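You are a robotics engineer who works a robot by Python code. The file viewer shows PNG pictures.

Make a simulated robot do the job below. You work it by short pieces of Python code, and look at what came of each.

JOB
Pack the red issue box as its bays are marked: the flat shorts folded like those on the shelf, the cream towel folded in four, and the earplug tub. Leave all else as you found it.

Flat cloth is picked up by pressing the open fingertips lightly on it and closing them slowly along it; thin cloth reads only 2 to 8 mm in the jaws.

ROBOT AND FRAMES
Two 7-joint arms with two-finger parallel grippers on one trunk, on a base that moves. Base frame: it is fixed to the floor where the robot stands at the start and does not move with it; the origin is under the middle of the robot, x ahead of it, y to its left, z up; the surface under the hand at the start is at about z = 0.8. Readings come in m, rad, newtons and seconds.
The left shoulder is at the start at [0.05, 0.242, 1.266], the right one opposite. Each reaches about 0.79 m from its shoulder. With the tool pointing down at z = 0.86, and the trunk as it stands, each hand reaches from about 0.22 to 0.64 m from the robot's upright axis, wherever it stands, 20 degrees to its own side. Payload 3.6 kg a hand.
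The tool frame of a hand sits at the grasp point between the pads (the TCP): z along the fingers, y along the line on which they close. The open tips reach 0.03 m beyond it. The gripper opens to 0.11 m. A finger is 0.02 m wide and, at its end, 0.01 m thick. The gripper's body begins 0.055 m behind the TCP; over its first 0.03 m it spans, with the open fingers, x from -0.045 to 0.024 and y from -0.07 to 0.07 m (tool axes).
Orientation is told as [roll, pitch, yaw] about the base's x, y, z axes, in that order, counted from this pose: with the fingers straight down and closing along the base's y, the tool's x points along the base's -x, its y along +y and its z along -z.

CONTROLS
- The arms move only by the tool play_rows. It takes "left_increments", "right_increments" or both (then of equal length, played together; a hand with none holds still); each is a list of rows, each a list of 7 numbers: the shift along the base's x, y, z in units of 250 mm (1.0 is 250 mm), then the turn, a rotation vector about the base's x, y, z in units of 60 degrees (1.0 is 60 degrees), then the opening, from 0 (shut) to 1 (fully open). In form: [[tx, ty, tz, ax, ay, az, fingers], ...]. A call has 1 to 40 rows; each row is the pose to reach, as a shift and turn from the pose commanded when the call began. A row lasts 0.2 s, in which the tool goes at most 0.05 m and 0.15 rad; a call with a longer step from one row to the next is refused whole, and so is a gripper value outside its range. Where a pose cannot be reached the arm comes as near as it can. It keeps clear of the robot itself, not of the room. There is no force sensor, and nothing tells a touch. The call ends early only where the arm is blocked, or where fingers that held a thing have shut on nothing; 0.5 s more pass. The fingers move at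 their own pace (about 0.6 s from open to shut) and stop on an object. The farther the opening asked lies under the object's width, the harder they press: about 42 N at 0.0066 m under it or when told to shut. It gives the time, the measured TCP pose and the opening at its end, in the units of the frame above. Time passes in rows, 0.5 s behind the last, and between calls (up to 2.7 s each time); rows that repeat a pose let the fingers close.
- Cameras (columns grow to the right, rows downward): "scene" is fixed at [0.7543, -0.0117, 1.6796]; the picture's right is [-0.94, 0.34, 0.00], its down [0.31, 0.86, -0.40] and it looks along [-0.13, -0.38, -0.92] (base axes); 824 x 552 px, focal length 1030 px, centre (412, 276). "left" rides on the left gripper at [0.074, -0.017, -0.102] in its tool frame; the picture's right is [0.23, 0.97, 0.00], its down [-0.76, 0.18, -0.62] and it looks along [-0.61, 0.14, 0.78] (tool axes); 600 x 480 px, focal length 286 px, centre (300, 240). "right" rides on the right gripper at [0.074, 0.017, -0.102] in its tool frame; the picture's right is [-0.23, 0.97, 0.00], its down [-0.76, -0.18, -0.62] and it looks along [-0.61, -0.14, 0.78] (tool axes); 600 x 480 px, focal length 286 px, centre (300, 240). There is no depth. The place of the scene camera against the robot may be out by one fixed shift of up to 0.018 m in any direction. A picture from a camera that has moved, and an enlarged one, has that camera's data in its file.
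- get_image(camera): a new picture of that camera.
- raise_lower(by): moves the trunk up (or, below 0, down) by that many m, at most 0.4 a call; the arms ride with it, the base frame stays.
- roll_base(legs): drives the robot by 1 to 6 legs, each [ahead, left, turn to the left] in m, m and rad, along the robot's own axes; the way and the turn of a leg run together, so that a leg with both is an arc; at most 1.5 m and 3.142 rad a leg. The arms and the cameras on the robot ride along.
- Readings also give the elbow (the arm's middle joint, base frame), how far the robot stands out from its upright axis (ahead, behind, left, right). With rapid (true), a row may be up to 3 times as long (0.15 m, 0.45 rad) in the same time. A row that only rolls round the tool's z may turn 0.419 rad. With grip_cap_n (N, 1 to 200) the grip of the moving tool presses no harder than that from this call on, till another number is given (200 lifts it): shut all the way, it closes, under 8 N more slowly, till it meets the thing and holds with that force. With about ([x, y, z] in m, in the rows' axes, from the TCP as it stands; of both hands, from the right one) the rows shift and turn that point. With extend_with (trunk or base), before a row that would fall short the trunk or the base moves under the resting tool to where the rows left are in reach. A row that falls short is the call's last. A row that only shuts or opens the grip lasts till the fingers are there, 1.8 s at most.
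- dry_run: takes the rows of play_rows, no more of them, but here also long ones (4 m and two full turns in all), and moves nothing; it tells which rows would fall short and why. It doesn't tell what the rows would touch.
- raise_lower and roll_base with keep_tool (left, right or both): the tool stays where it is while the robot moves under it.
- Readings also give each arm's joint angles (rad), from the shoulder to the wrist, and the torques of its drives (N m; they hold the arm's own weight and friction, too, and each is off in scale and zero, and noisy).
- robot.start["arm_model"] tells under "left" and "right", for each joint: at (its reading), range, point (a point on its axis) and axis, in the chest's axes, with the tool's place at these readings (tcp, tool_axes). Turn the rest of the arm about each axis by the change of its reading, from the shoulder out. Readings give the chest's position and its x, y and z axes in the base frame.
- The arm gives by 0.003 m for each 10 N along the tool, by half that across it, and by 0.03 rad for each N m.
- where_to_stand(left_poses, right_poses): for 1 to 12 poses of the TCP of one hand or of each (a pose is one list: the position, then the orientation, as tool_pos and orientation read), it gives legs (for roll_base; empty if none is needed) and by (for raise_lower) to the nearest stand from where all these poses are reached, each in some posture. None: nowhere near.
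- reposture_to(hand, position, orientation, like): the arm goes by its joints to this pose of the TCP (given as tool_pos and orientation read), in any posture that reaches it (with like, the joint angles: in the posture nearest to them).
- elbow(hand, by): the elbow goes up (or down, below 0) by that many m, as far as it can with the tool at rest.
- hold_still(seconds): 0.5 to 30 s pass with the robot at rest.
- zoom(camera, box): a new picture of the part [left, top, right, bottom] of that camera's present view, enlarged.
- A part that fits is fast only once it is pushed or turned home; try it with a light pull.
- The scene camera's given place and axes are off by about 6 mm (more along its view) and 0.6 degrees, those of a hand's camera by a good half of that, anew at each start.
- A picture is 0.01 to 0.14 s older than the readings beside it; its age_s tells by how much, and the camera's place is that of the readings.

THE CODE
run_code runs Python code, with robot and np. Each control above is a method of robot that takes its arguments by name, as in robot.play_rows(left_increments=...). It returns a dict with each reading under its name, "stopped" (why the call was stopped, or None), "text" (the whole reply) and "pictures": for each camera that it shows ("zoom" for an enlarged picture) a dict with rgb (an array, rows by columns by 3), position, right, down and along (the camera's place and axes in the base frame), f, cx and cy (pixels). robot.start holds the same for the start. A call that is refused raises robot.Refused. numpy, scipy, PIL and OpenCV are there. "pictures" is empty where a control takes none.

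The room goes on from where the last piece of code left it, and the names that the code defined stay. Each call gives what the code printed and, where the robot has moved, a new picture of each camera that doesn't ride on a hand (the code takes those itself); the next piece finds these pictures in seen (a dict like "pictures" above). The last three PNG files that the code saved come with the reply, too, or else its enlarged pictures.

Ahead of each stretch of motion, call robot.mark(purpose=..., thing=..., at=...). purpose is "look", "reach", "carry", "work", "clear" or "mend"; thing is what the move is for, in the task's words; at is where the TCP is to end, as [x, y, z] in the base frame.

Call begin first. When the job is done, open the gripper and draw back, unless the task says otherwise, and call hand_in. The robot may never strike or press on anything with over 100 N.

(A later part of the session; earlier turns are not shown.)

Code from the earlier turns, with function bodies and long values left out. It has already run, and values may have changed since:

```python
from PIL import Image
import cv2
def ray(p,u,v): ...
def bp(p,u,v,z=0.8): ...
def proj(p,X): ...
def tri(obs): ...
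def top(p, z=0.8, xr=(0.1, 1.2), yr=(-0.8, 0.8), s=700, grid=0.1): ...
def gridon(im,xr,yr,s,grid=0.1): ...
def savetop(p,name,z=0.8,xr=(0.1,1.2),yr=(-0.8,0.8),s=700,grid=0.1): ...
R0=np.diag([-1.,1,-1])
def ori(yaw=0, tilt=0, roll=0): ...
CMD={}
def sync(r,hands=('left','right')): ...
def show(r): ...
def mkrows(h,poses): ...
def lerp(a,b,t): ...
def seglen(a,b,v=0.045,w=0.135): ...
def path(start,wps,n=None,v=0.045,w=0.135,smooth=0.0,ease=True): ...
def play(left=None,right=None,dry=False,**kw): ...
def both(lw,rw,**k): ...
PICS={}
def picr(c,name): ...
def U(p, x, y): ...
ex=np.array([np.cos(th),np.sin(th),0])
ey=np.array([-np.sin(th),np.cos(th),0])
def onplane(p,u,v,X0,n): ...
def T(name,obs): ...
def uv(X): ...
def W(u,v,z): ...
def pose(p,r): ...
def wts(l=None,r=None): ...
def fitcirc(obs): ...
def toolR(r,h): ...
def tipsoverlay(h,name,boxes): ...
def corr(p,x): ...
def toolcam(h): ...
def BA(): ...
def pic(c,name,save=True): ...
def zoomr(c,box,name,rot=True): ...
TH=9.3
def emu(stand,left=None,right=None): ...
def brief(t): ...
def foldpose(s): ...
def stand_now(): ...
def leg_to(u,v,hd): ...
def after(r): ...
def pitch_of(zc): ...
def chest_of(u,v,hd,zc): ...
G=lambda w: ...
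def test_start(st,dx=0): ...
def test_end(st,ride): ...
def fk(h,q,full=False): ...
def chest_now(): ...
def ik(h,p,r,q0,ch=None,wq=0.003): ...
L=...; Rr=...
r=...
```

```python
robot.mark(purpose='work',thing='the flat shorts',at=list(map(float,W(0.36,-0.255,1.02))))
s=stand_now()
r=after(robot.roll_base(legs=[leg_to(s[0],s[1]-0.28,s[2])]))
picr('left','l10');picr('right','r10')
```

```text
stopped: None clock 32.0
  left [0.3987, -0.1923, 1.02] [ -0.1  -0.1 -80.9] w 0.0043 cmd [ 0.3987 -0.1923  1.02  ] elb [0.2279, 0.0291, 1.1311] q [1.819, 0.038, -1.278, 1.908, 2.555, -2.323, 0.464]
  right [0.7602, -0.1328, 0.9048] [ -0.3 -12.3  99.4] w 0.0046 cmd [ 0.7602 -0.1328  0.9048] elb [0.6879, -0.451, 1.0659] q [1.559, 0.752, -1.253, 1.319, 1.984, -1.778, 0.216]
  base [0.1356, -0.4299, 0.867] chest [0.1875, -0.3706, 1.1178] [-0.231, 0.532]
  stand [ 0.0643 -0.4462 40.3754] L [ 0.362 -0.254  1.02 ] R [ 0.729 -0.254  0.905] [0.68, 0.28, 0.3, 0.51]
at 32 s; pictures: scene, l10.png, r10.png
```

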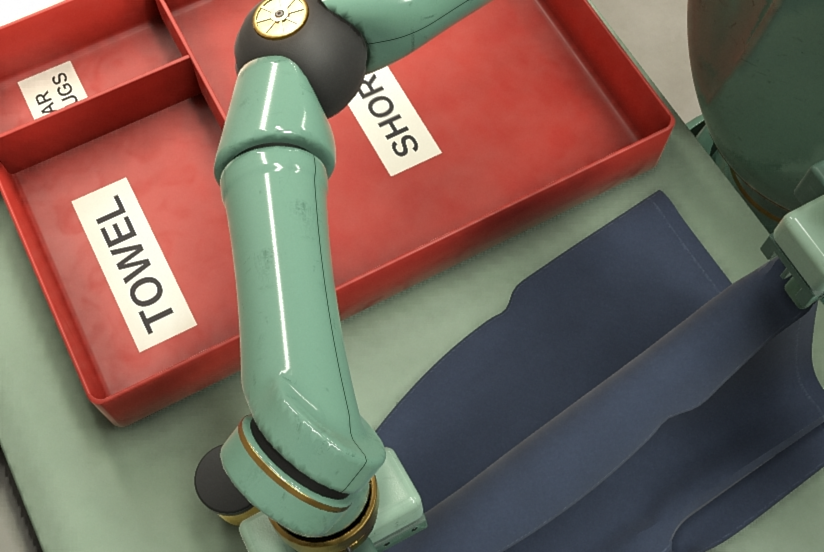

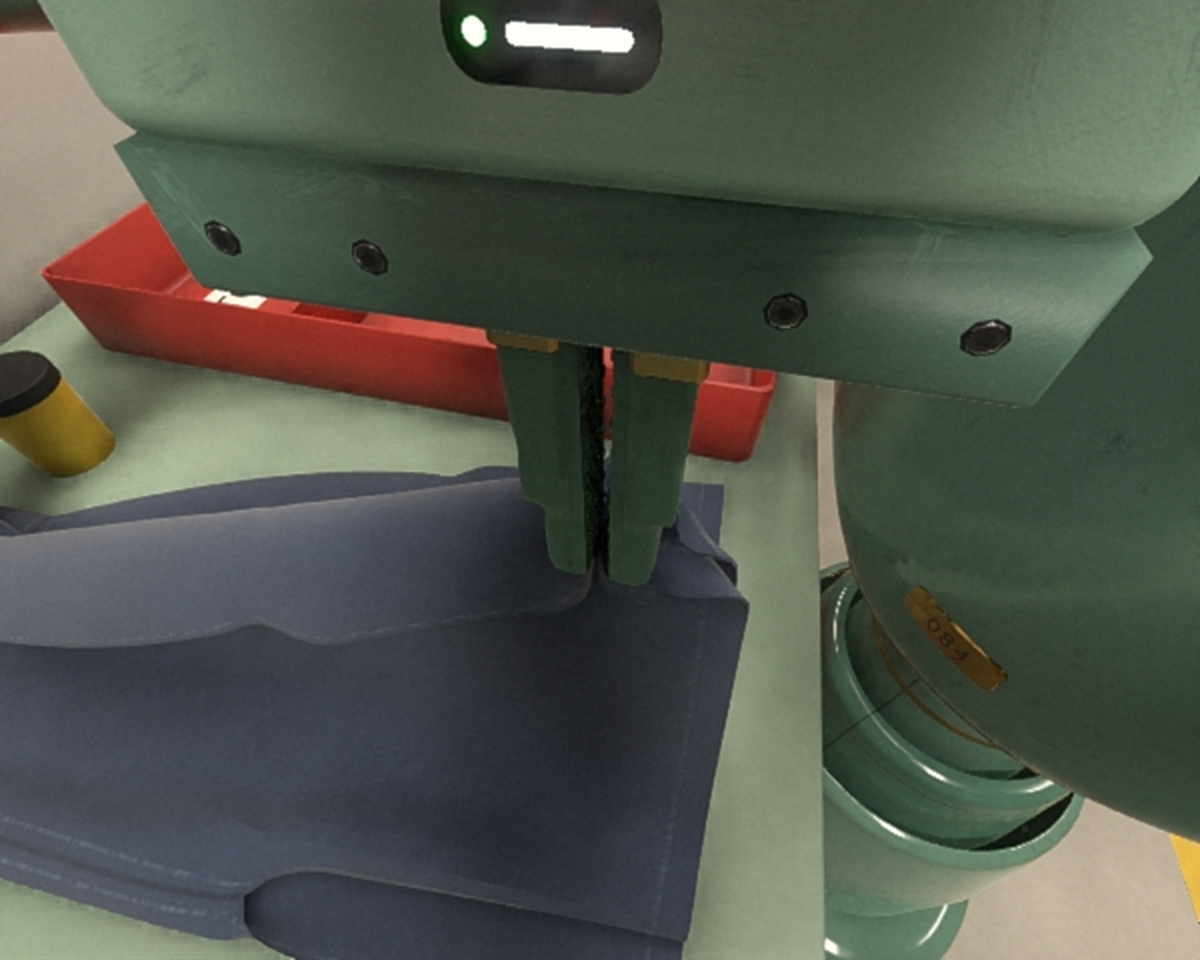

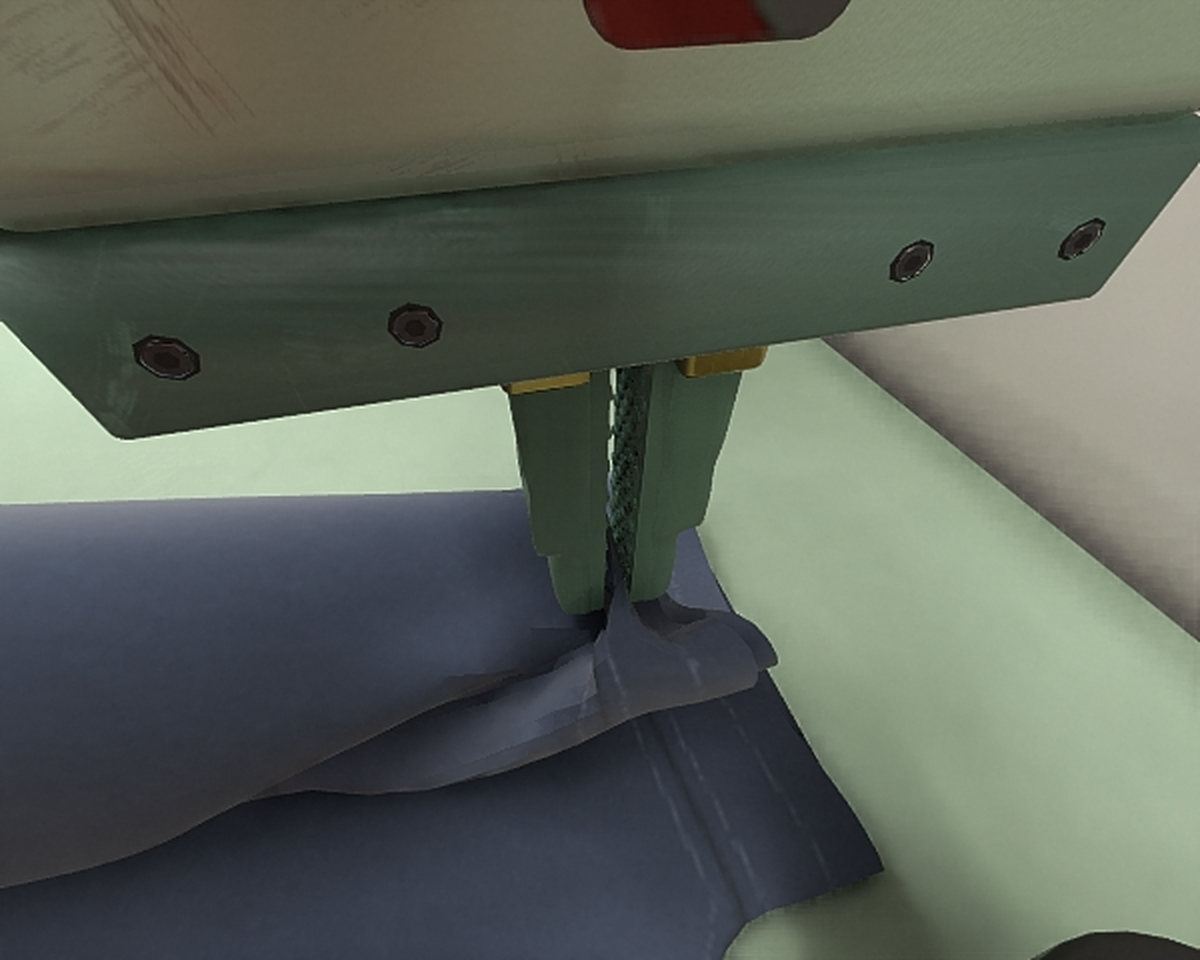

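```python
l10,r10=PICS['l10'],PICS['r10']
s10=pic('scene','s10',False)
print('bottom waist corner',uv(bp(*U(r10,882,870),0.808)),'waistlow',uv(bp(*U(r10,748,920),0.804)))
print('bottom hem corner',uv(bp(s10,661,190,0.806)),uv(bp(*U(l10,723,485),0.805)))
for q in [(0,830),(240,900),(0,880),(240,938),(245,905),(300,872),(688,940),(690,958)]: print(q,[uv(bp(*U(l10,*q),z)) for z in (0.805,0.82,0.835)])
print('notch top',[uv(x) if i==0 else x for i,x in enumerate(tri([U(l10,262,623),(s10,668,417)]))])
print('crotch',[uv(x) if i==0 else x for i,x in enumerate(tri([U(l10,247,900),(s10,672,548)]))])
for q in [(695,527),(776,663),(597,700)]: print(q,[uv(bp(*U(r10,*q),z)) for z in (0.81,0.83,0.85)])
zoomr('scene',[380,230,824,552],'z1',rot=False)
zoomr('left',[0,560,500,960],'z2')
```

```text
bottom waist corner [ 0.785 -0.305  0.808] waistlow [ 0.748 -0.306  0.804]
bottom hem corner [ 0.316 -0.435  0.806] [ 0.319 -0.434  0.805]
(0, 830) [array([ 0.634, -0.148,  0.805]), array([ 0.62, -0.15,  0.82]), array([ 0.606, -0.151,  0.835])]
(240, 900) [array([ 0.506, -0.15 ,  0.805]), array([ 0.498, -0.152,  0.82 ]), array([ 0.491, -0.153,  0.835])]
(0, 880) [array([ 0.617, -0.132,  0.805]), array([ 0.604, -0.134,  0.82 ]), array([ 0.591, -0.136,  0.835])]
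(240, 938) [array([ 0.498, -0.139,  0.805]), array([ 0.491, -0.14 ,  0.82 ]), array([ 0.484, -0.142,  0.835])]
(245, 905) [array([ 0.503, -0.149,  0.805]), array([ 0.495, -0.15 ,  0.82 ]), array([ 0.488, -0.152,  0.835])]
(300, 872) [array([ 0.486, -0.166,  0.805]), array([ 0.479, -0.166,  0.82 ]), array([ 0.472, -0.166,  0.835])]
(688, 940) [array([ 0.31 , -0.181,  0.805]), array([ 0.312, -0.181,  0.82 ]), array([ 0.313, -0.181,  0.835])]
(690, 958) [array([ 0.308, -0.176,  0.805]), array([ 0.31 , -0.176,  0.82 ]), array([ 0.312, -0.176,  0.835])]
notch top [array([ 0.481, -0.231,  0.933]), [np.float64(0.00039776857280388316), np.float64(0.00039776857280393135)]]
crotch [array([ 0.497, -0.153,  0.817]), [np.float64(0.00125179268095981), np.float64(0.0012517926809598426)]]
(695, 527) [array([ 0.783, -0.175,  0.81 ]), array([ 0.774, -0.194,  0.83 ]), array([ 0.766, -0.213,  0.85 ])]
(776, 663) [array([ 0.786, -0.244,  0.81 ]), array([ 0.777, -0.255,  0.83 ]), array([ 0.768, -0.266,  0.85 ])]
(597, 700) [array([ 0.724, -0.242,  0.81 ]), array([ 0.723, -0.253,  0.83 ]), array([ 0.721, -0.265,  0.85 ])]
at 32 s; pictures: z1.png, z2.png
```

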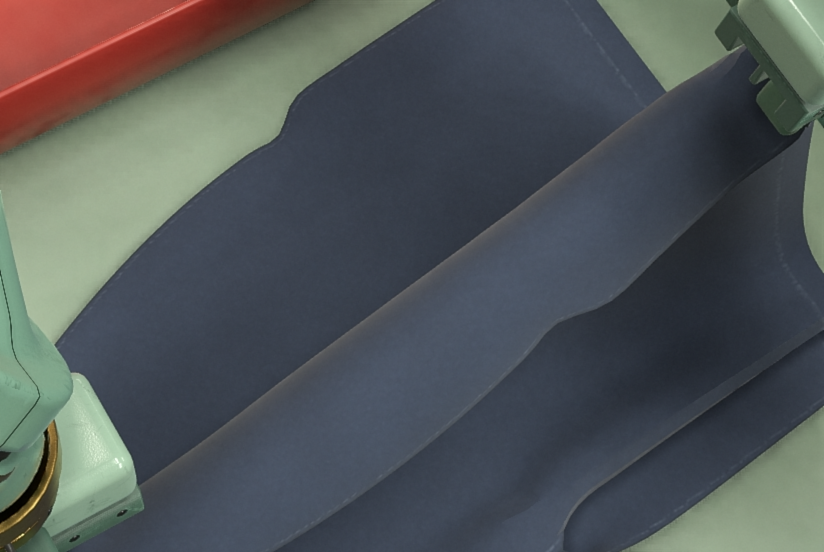

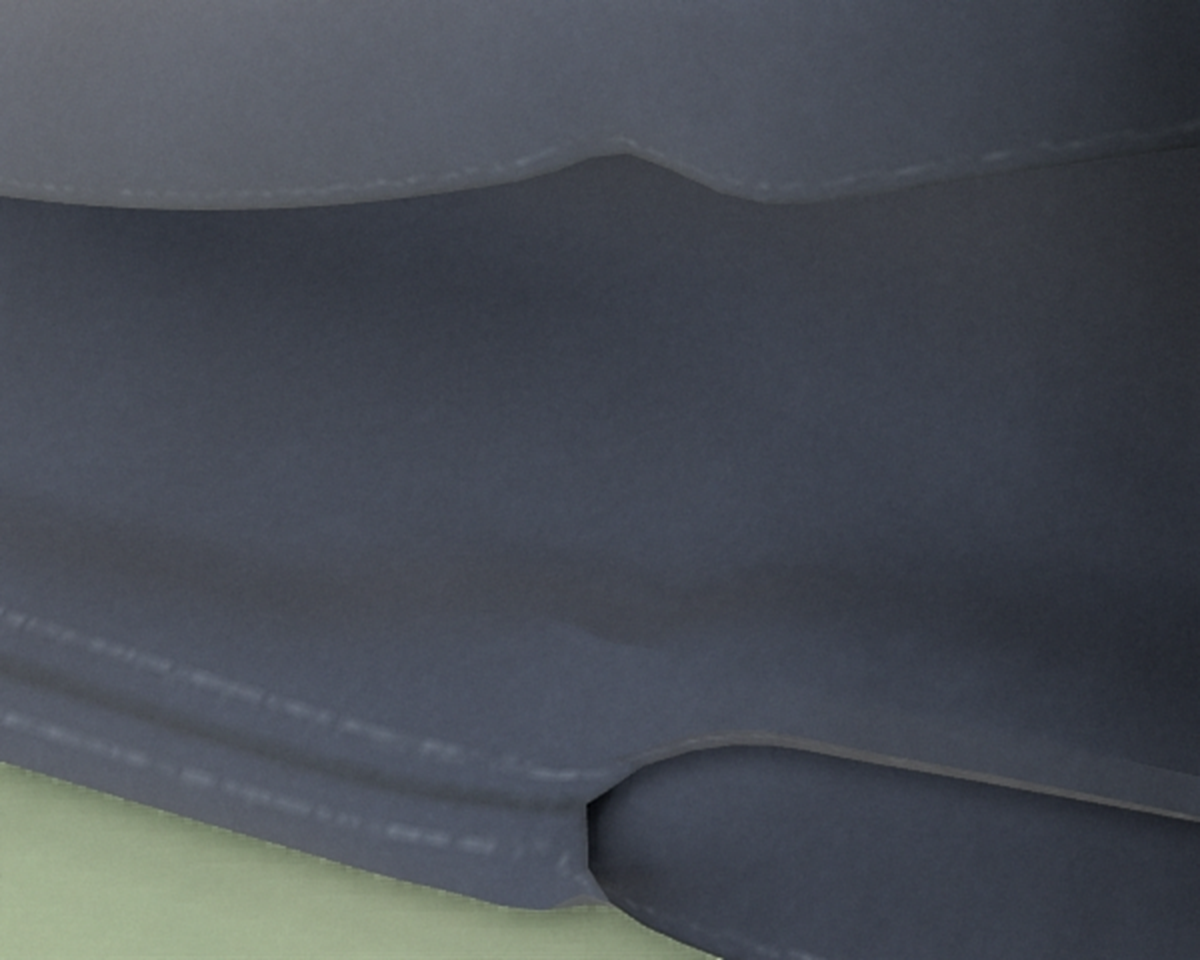

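```python
def tipw(u,v,z,r): # TCP for a given fingertip point
    return W(u,v,z)-0.03*(r.as_matrix()@R0)[:,2]
for tl in (10,20,30):
    ol=ori(TH-90,-tl); orr=ori(TH+90,45)
    L,Rr=both([[tipw(0.362,-0.315,0.91,ori(TH-90,-tl*0.7)),ori(TH-90,-tl*0.7),0],[tipw(0.362,-0.355,0.838,ol),ol,0]],[[tipw(0.729,-0.225,0.875,ori(TH+90,40)),ori(TH+90,40),0],[tipw(0.729,-0.228,0.840,orr),orr,0]],v=0.022,w=0.07,smooth=1.5)
    print(tl,len(L));play(L,Rr,dry=True)
```

```text
10 11
every row is in reach
20 11
left hand would fall short: row 11 (row 11: joint 2, 6 at its end (1 is at the shoulder); short by 0.009 m and 0.017 rad; the last pose is in reach with the trunk moved by 0.05 m; with extend_with the robot looks for a place from which the rows are in reach)
30 12
left hand would fall short: row 9, 10, 11, 12 (row 9: joint 2, 6 at its end (1 is at the shoulder); short by 0.01 m and 0.017 rad; no clear posture reaches the last pose from here; it does with the base -0.071 m ahead and -0.071 to the left; it does with the tool turned by [-0.157, -0.192, -0.087] rad about the base axes; with extend_with the robot looks for a place from which the rows are in reach)
at 32 s; pictures: scene
```

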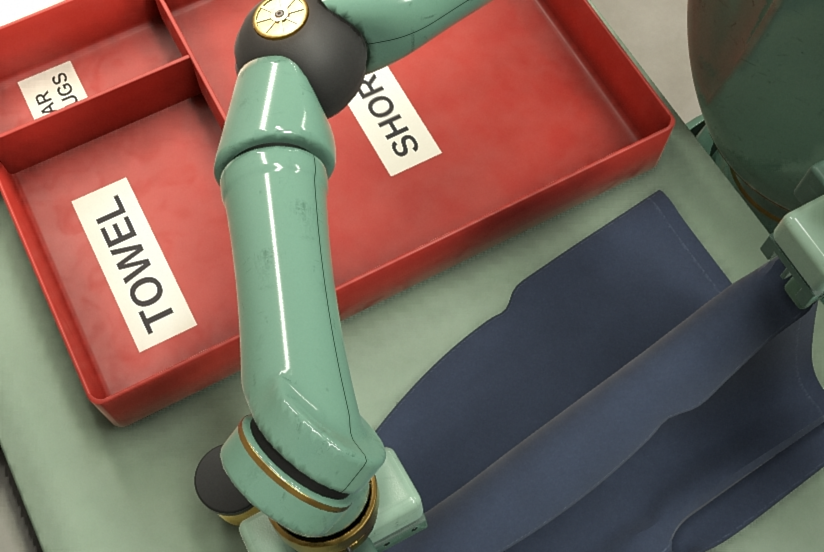

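```python
ol=ori(TH-90,-8); orr=ori(TH+90,35)
L,Rr=both([[tipw(0.362,-0.16,1.04,ol),ol,0]],[[tipw(0.729,-0.145,0.942,orr),orr,0]],v=0.025,w=0.08)
r=play(L,Rr,dry=True)
if 'every row' in r['text']:
    robot.mark(purpose='mend',thing='the flat shorts',at=list(map(float,L[-1][0])))
    r=play(L,Rr)
    picr('left','l11');picr('right','r11')
```

```text
every row is in reach
stopped: None clock 34.7
  left [0.3835, -0.1037, 1.0703] [ -0.1   8.1 -80.7] w 0.0042 cmd [ 0.3838 -0.1035  1.0697] elb [0.173, 0.0562, 1.2029] q [2.07, 0.23, -1.379, 1.859, 2.698, -2.346, 0.258]
  right [0.7453, -0.0423, 0.9673] [ -0.4 -35.   99.7] w 0.0043 cmd [ 0.7456 -0.0423  0.9666] elb [0.68, -0.4209, 1.0609] q [1.541, 0.649, -1.077, 1.244, 1.904, -1.478, 0.058]
  base [0.1356, -0.4296, 0.867] chest [0.1876, -0.3696, 1.1164] [-0.231, 0.532]
at 35 s; pictures: scene, l11.png, r11.png
```

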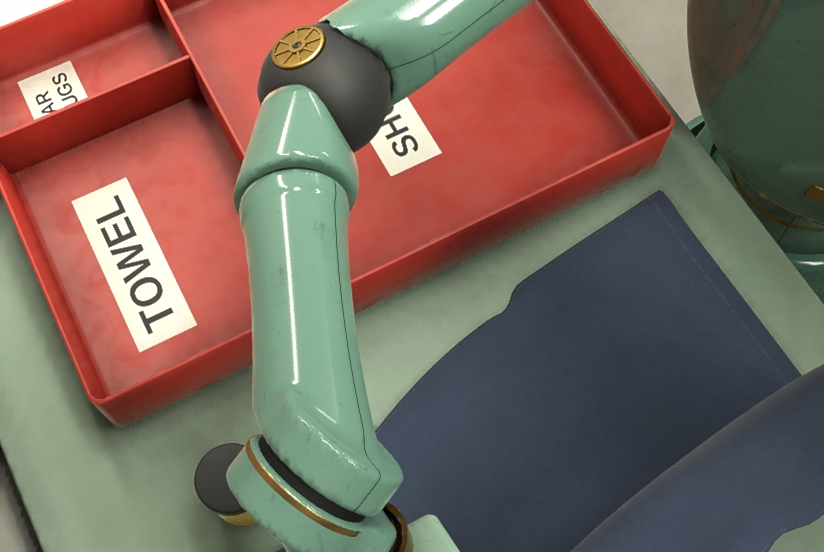

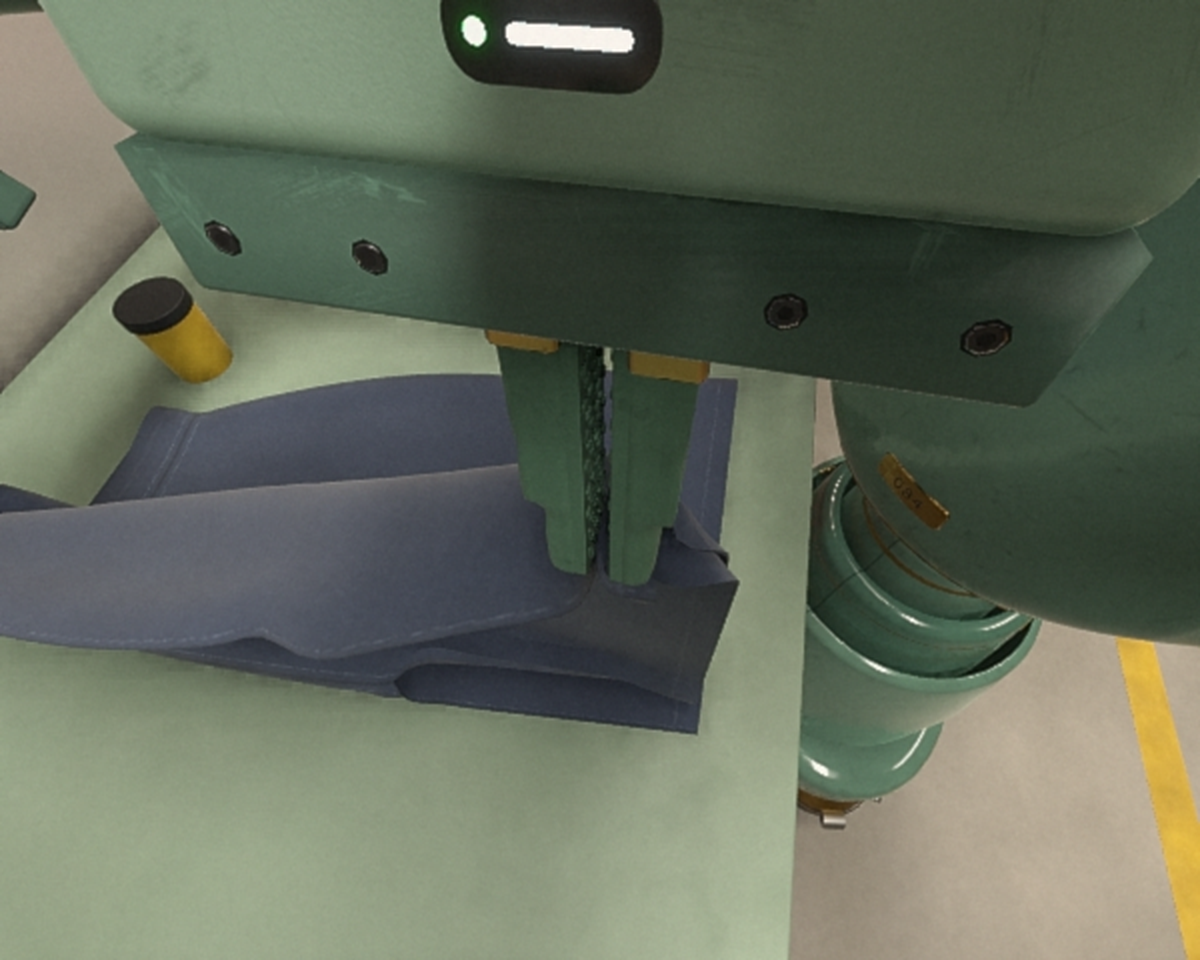

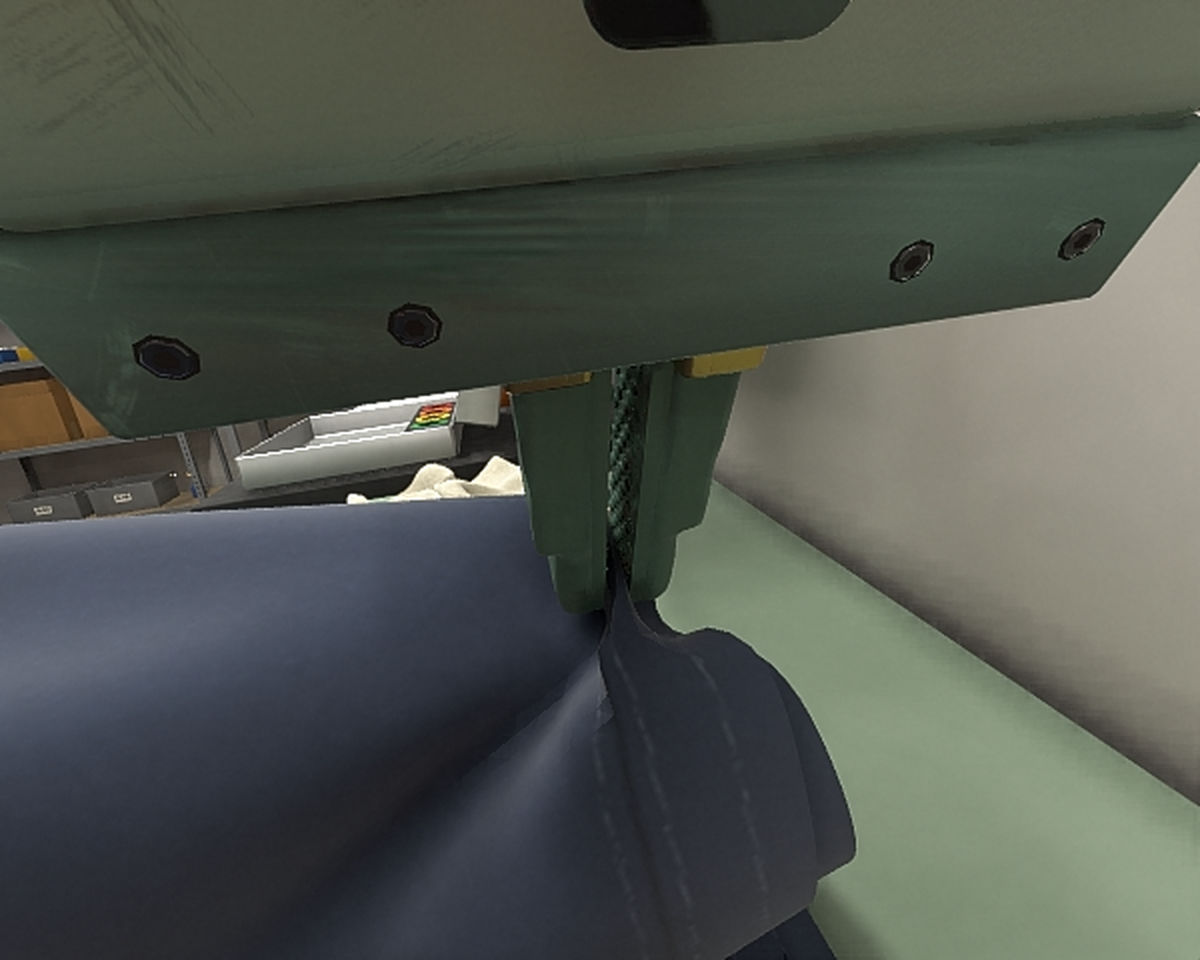

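```python
l11=PICS['l11']
z=zoomr('left',[330,520,780,880],'z1')
for n,q in dict(crotch=(397,684),apex=(390,697),apex2=(200,662),innerTop=(698,703),innerBot=(697,734),bw=(155,408)).items(): print(n,[uv(bp(*U(l11,*q),z)) for z in (0.805,0.82,0.835)])
```

```text
crotch [array([ 0.501, -0.139,  0.805]), array([ 0.495, -0.138,  0.82 ]), array([ 0.489, -0.136,  0.835])]
apex [array([ 0.502, -0.131,  0.805]), array([ 0.496, -0.13 ,  0.82 ]), array([ 0.49 , -0.129,  0.835])]
apex2 [array([ 0.635, -0.124,  0.805]), array([ 0.623, -0.123,  0.82 ]), array([ 0.612, -0.122,  0.835])]
innerTop [array([ 0.313, -0.17 ,  0.805]), array([ 0.314, -0.167,  0.82 ]), array([ 0.316, -0.164,  0.835])]
innerBot [array([ 0.311, -0.152,  0.805]), array([ 0.312, -0.15 ,  0.82 ]), array([ 0.314, -0.148,  0.835])]
bw [array([ 0.797, -0.305,  0.805]), array([ 0.779, -0.297,  0.82 ]), array([ 0.761, -0.289,  0.835])]
at 35 s; pictures: z1.png
```

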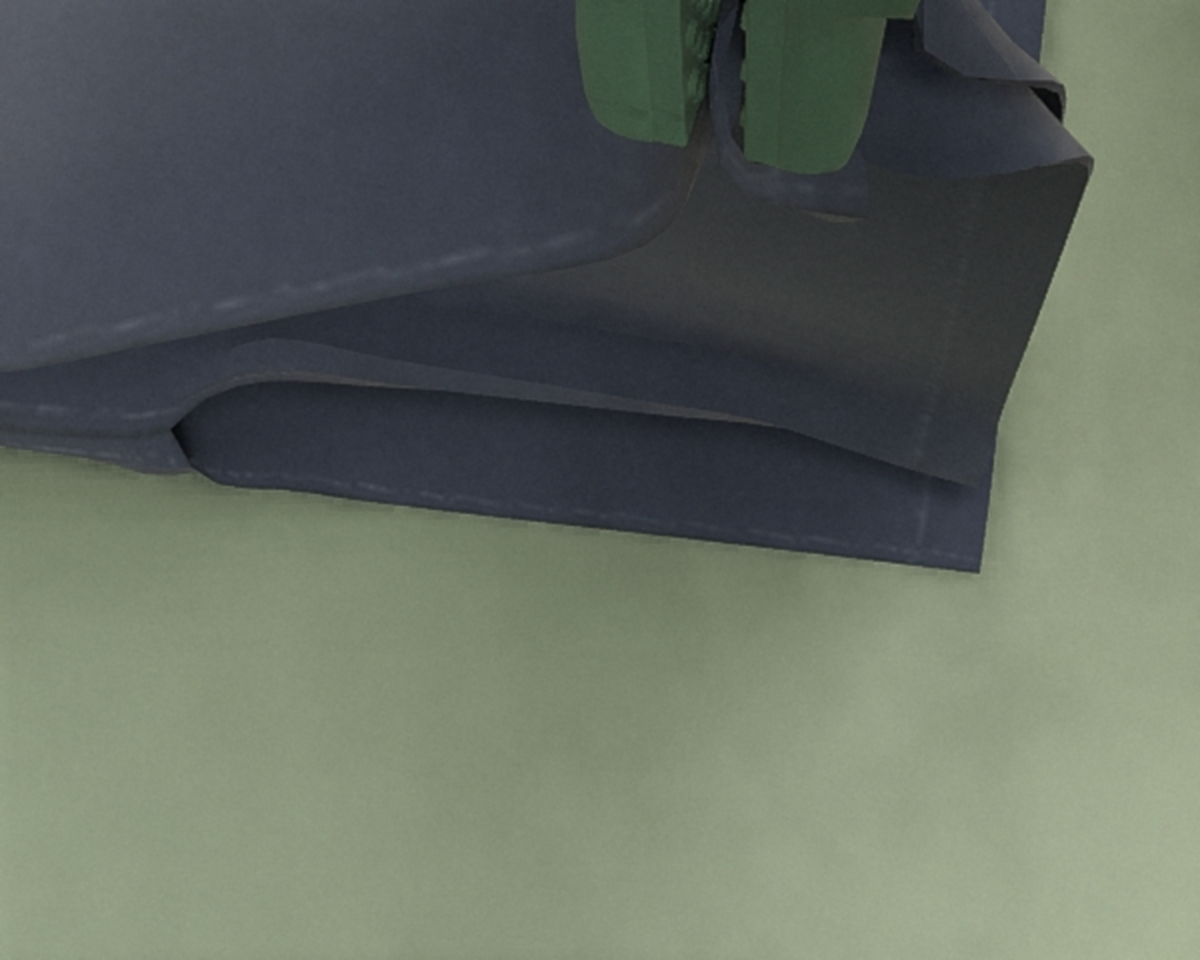

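```python
ol=ori(TH-90,-14); orr=ori(TH+90,45)
L,Rr=both([[tipw(0.362,-0.225,0.945,ori(TH-90,-11)),ori(TH-90,-11),0],[tipw(0.362,-0.352,0.836,ol),ol,0]],[[tipw(0.729,-0.175,0.885,ori(TH+90,40)),ori(TH+90,40),0],[tipw(0.729,-0.228,0.838,orr),orr,0]],v=0.027,w=0.08,smooth=1.5)
r=play(L,Rr,dry=True)
if 'every row' in r['text']:
    robot.mark(purpose='work',thing='the flat shorts',at=list(map(float,L[-1][0])))
    r=play(L,Rr)
    picr('left','l12');picr('right','r12')
```

```text
every row is in reach
stopped: None clock 38.1
  left [0.4152, -0.2965, 0.8653] [  0.   14.1 -80.8] w 0.0045 cmd [ 0.4153 -0.296   0.8651] elb [0.3032, -0.0799, 1.077] q [1.677, -0.382, -1.712, 1.719, 2.155, -2.149, 0.578]
  right [0.7586, -0.1284, 0.8595] [  0.  -45.   99.4] w 0.0043 cmd [ 0.7597 -0.1281  0.8592] elb [0.6752, -0.531, 0.997] q [1.114, 0.927, -0.932, 1.484, 1.857, -1.058, -0.29]
  base [0.1356, -0.4296, 0.867] chest [0.1875, -0.3697, 1.1168] [-0.231, 0.532]
at 38 s; pictures: scene, l12.png, r12.png
```

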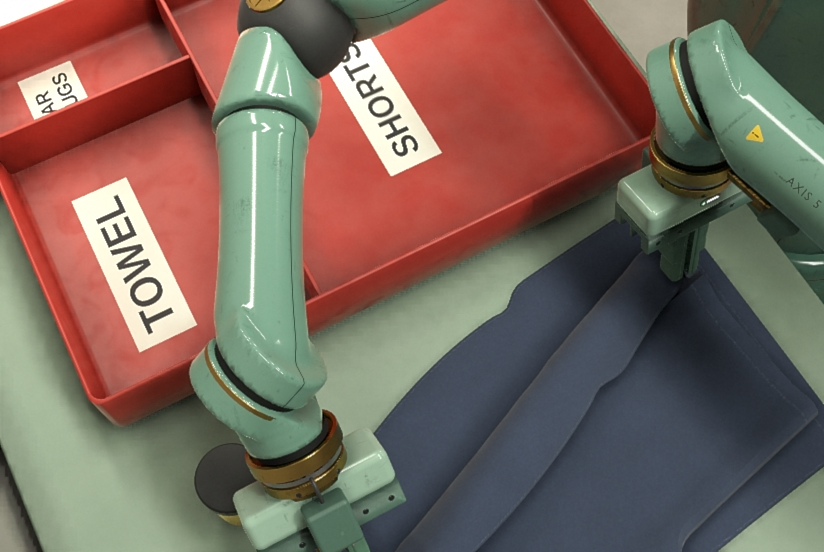

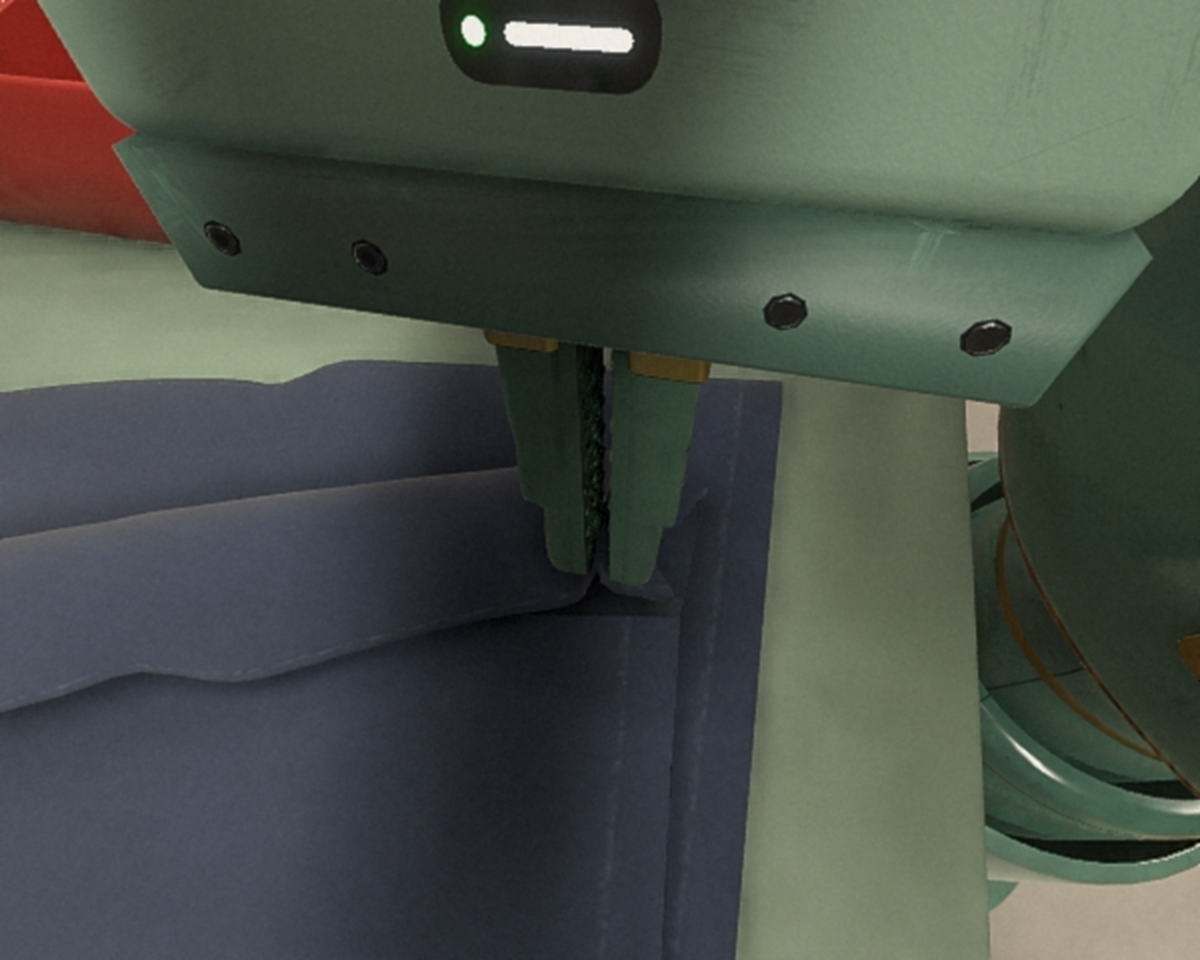

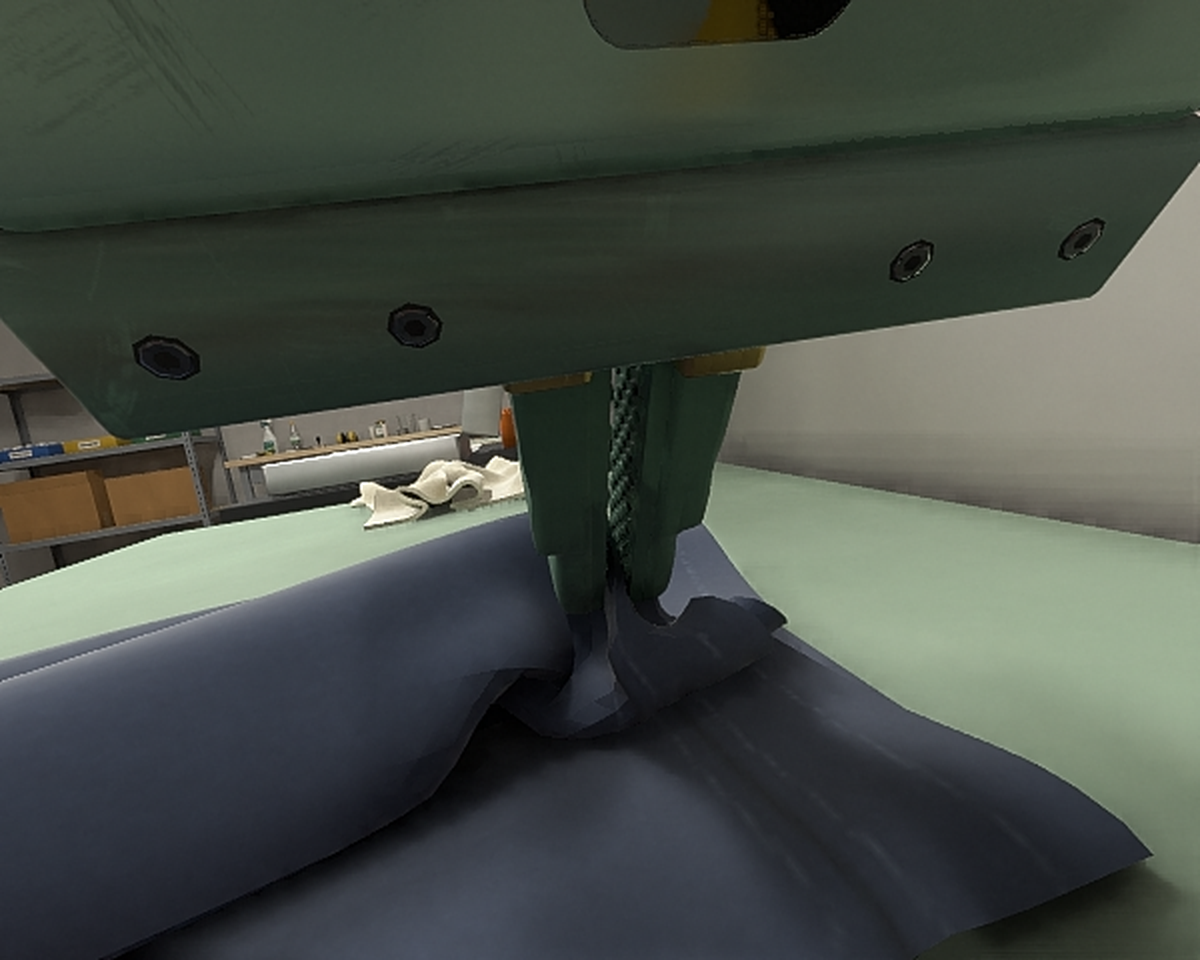

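```python
ol=CMD['left'][1]; orr=CMD['right'][1]
pl=uv(CMD['left'][0]); pr=uv(CMD['right'][0])
L=path(CMD['left'],[[W(0.347,pl[1],pl[2]+0.002),ol,G(0.045)]],n=4,ease=False)
Rr=path(CMD['right'],[[W(0.732,pr[1],pr[2]+0.004),orr,G(0.045)]],n=4,ease=False)
L+=path(L[-1],[[W(0.35,-0.345,0.91),ori(TH-90,-8),G(0.05)],[W(0.40,-0.20,1.0),ori(TH-90,0),G(0.05)]],n=8,smooth=1)
Rr+=path(Rr[-1],[[W(0.725,-0.26,0.91),ori(TH+90,38),G(0.05)],[W(0.66,-0.33,0.99),ori(TH+90,5),G(0.05)]],n=8,smooth=1)
r=play(L,Rr,dry=True)
if 'every row' in r['text']:
    robot.mark(purpose='clear',thing='the flat shorts',at=list(map(float,L[-1][0])))
    r=play(L,Rr)
    picr('left','l13');picr('right','r13')
```

```text
every row is in reach
stopped: None clock 41.5
  left [0.4256, -0.133, 1.0003] [  0.    0.  -80.8] w 0.0496 cmd [ 0.4271 -0.1327  1.    ] elb [0.2079, 0.0461, 1.125] q [1.799, 0.124, -1.337, 1.782, 2.443, -2.257, 0.197]
  right [0.7033, -0.219, 0.9908] [ 0.  -4.8 99.6] w 0.0502 cmd [ 0.7047 -0.219   0.99  ] elb [0.6968, -0.517, 1.1142] q [1.747, 0.977, -1.304, 1.754, 2.332, -2.131, 0.644]
  base [0.1356, -0.4296, 0.867] chest [0.1871, -0.3701, 1.1183] [-0.231, 0.532]
at 42 s; pictures: scene, l13.png, r13.png
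```

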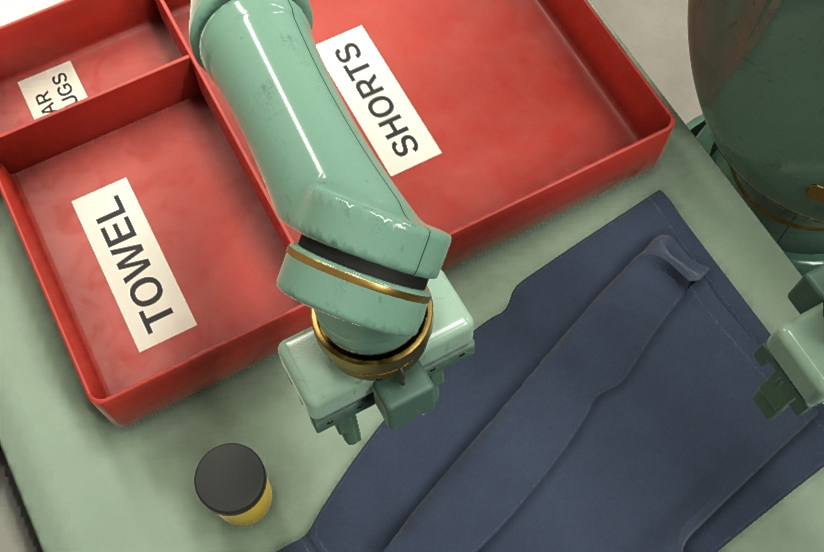

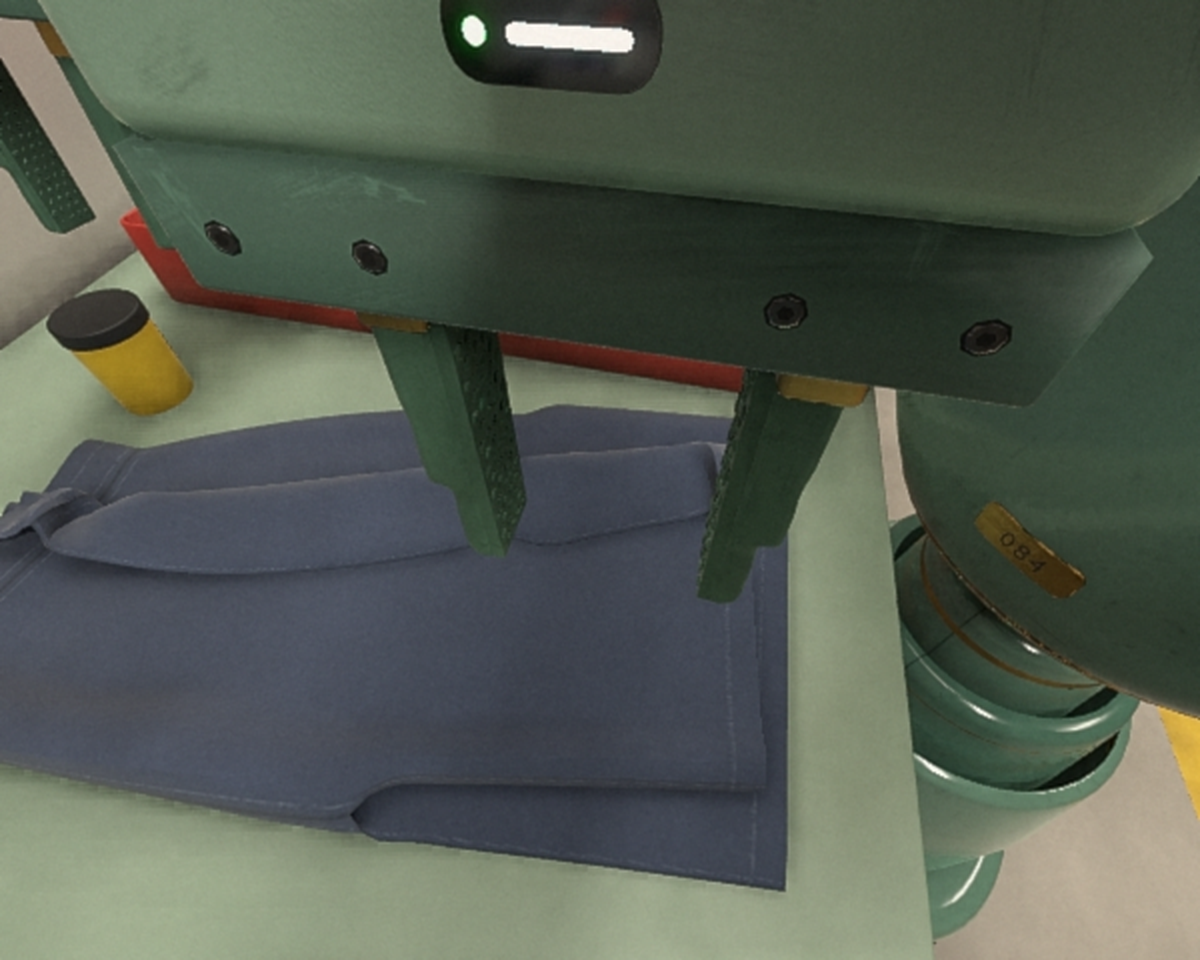

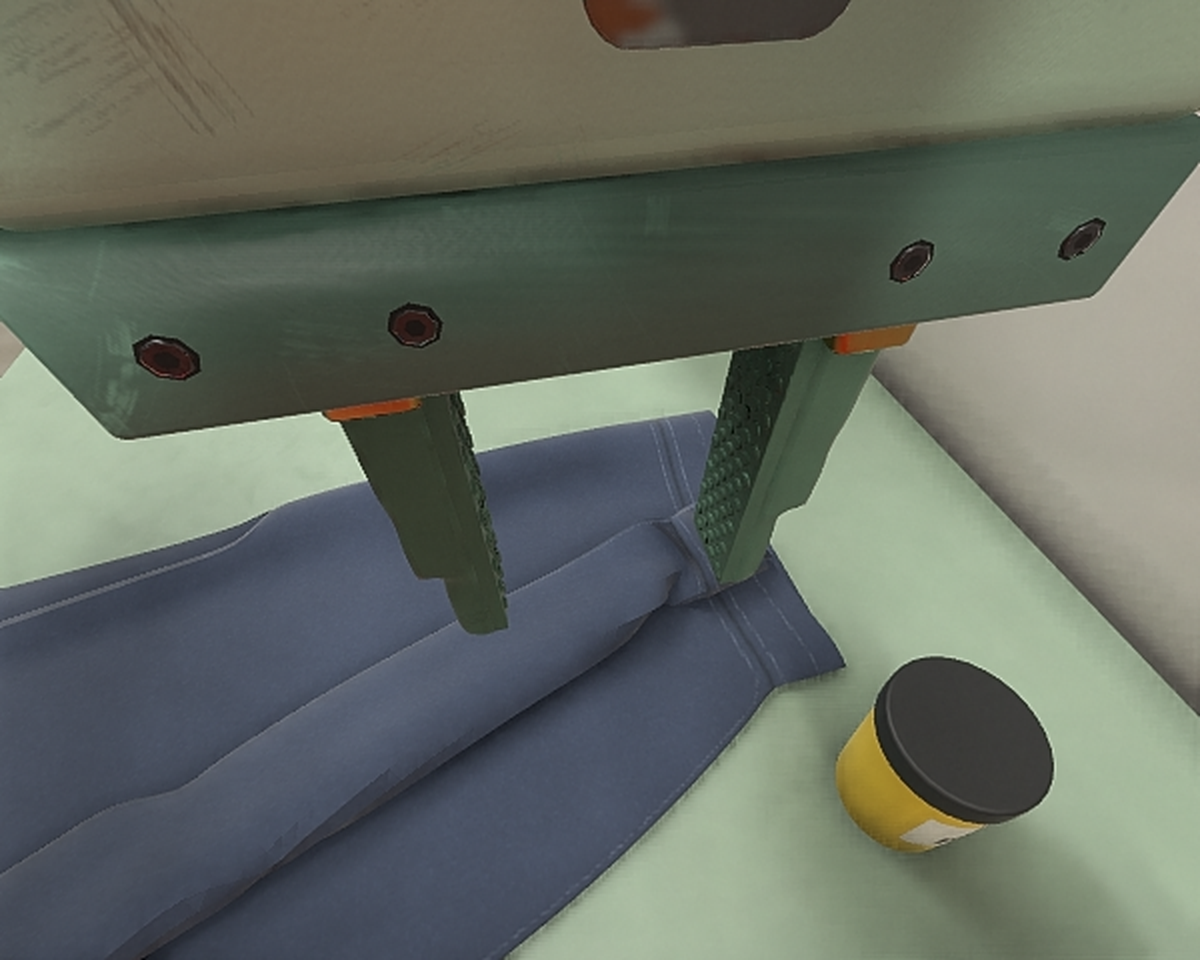

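```python
def topuv(p,z,ur,vr,s):
    H=int((ur[1]-ur[0])*s);Wd=int((vr[1]-vr[0])*s)
    us=ur[1]-(np.arange(H)+.5)/s; vs=vr[1]-(np.arange(Wd)+.5)/s
    X=us[:,None,None]*ex+vs[None,:,None]*ey+np.array([0,0,z])
    q,w=proj(p,X); q[w<=0]=-10
    return cv2.remap(np.ascontiguousarray(p['rgb']),(q[...,0]-.5).astype(np.float32),(q[...,1]-.5).astype(np.float32),cv2.INTER_CUBIC)
def tops(ps,name,z=0.815,ur=(0.25,0.85),vr=(-0.5,-0.05),s=1200,grid=0.05,gain=1.0):
    Image.fromarray(np.hstack([gridon(np.clip(topuv(p,z,ur,vr,s)*float(gain),0,255).astype(np.uint8),ur,vr,s,grid) for p in ps])).save(name)
s13=pic('scene','s13',False)
tops([s13,PICS['l13'],PICS['r13']],'t.png',z=0.815,gain=1.5)
zoomr('right',[560,440,860,680],'z1');zoomr('scene',[590,180,770,330],'z2',rot=False)
```

```text
at 42 s; pictures: t.png, z1.png, z2.png
```

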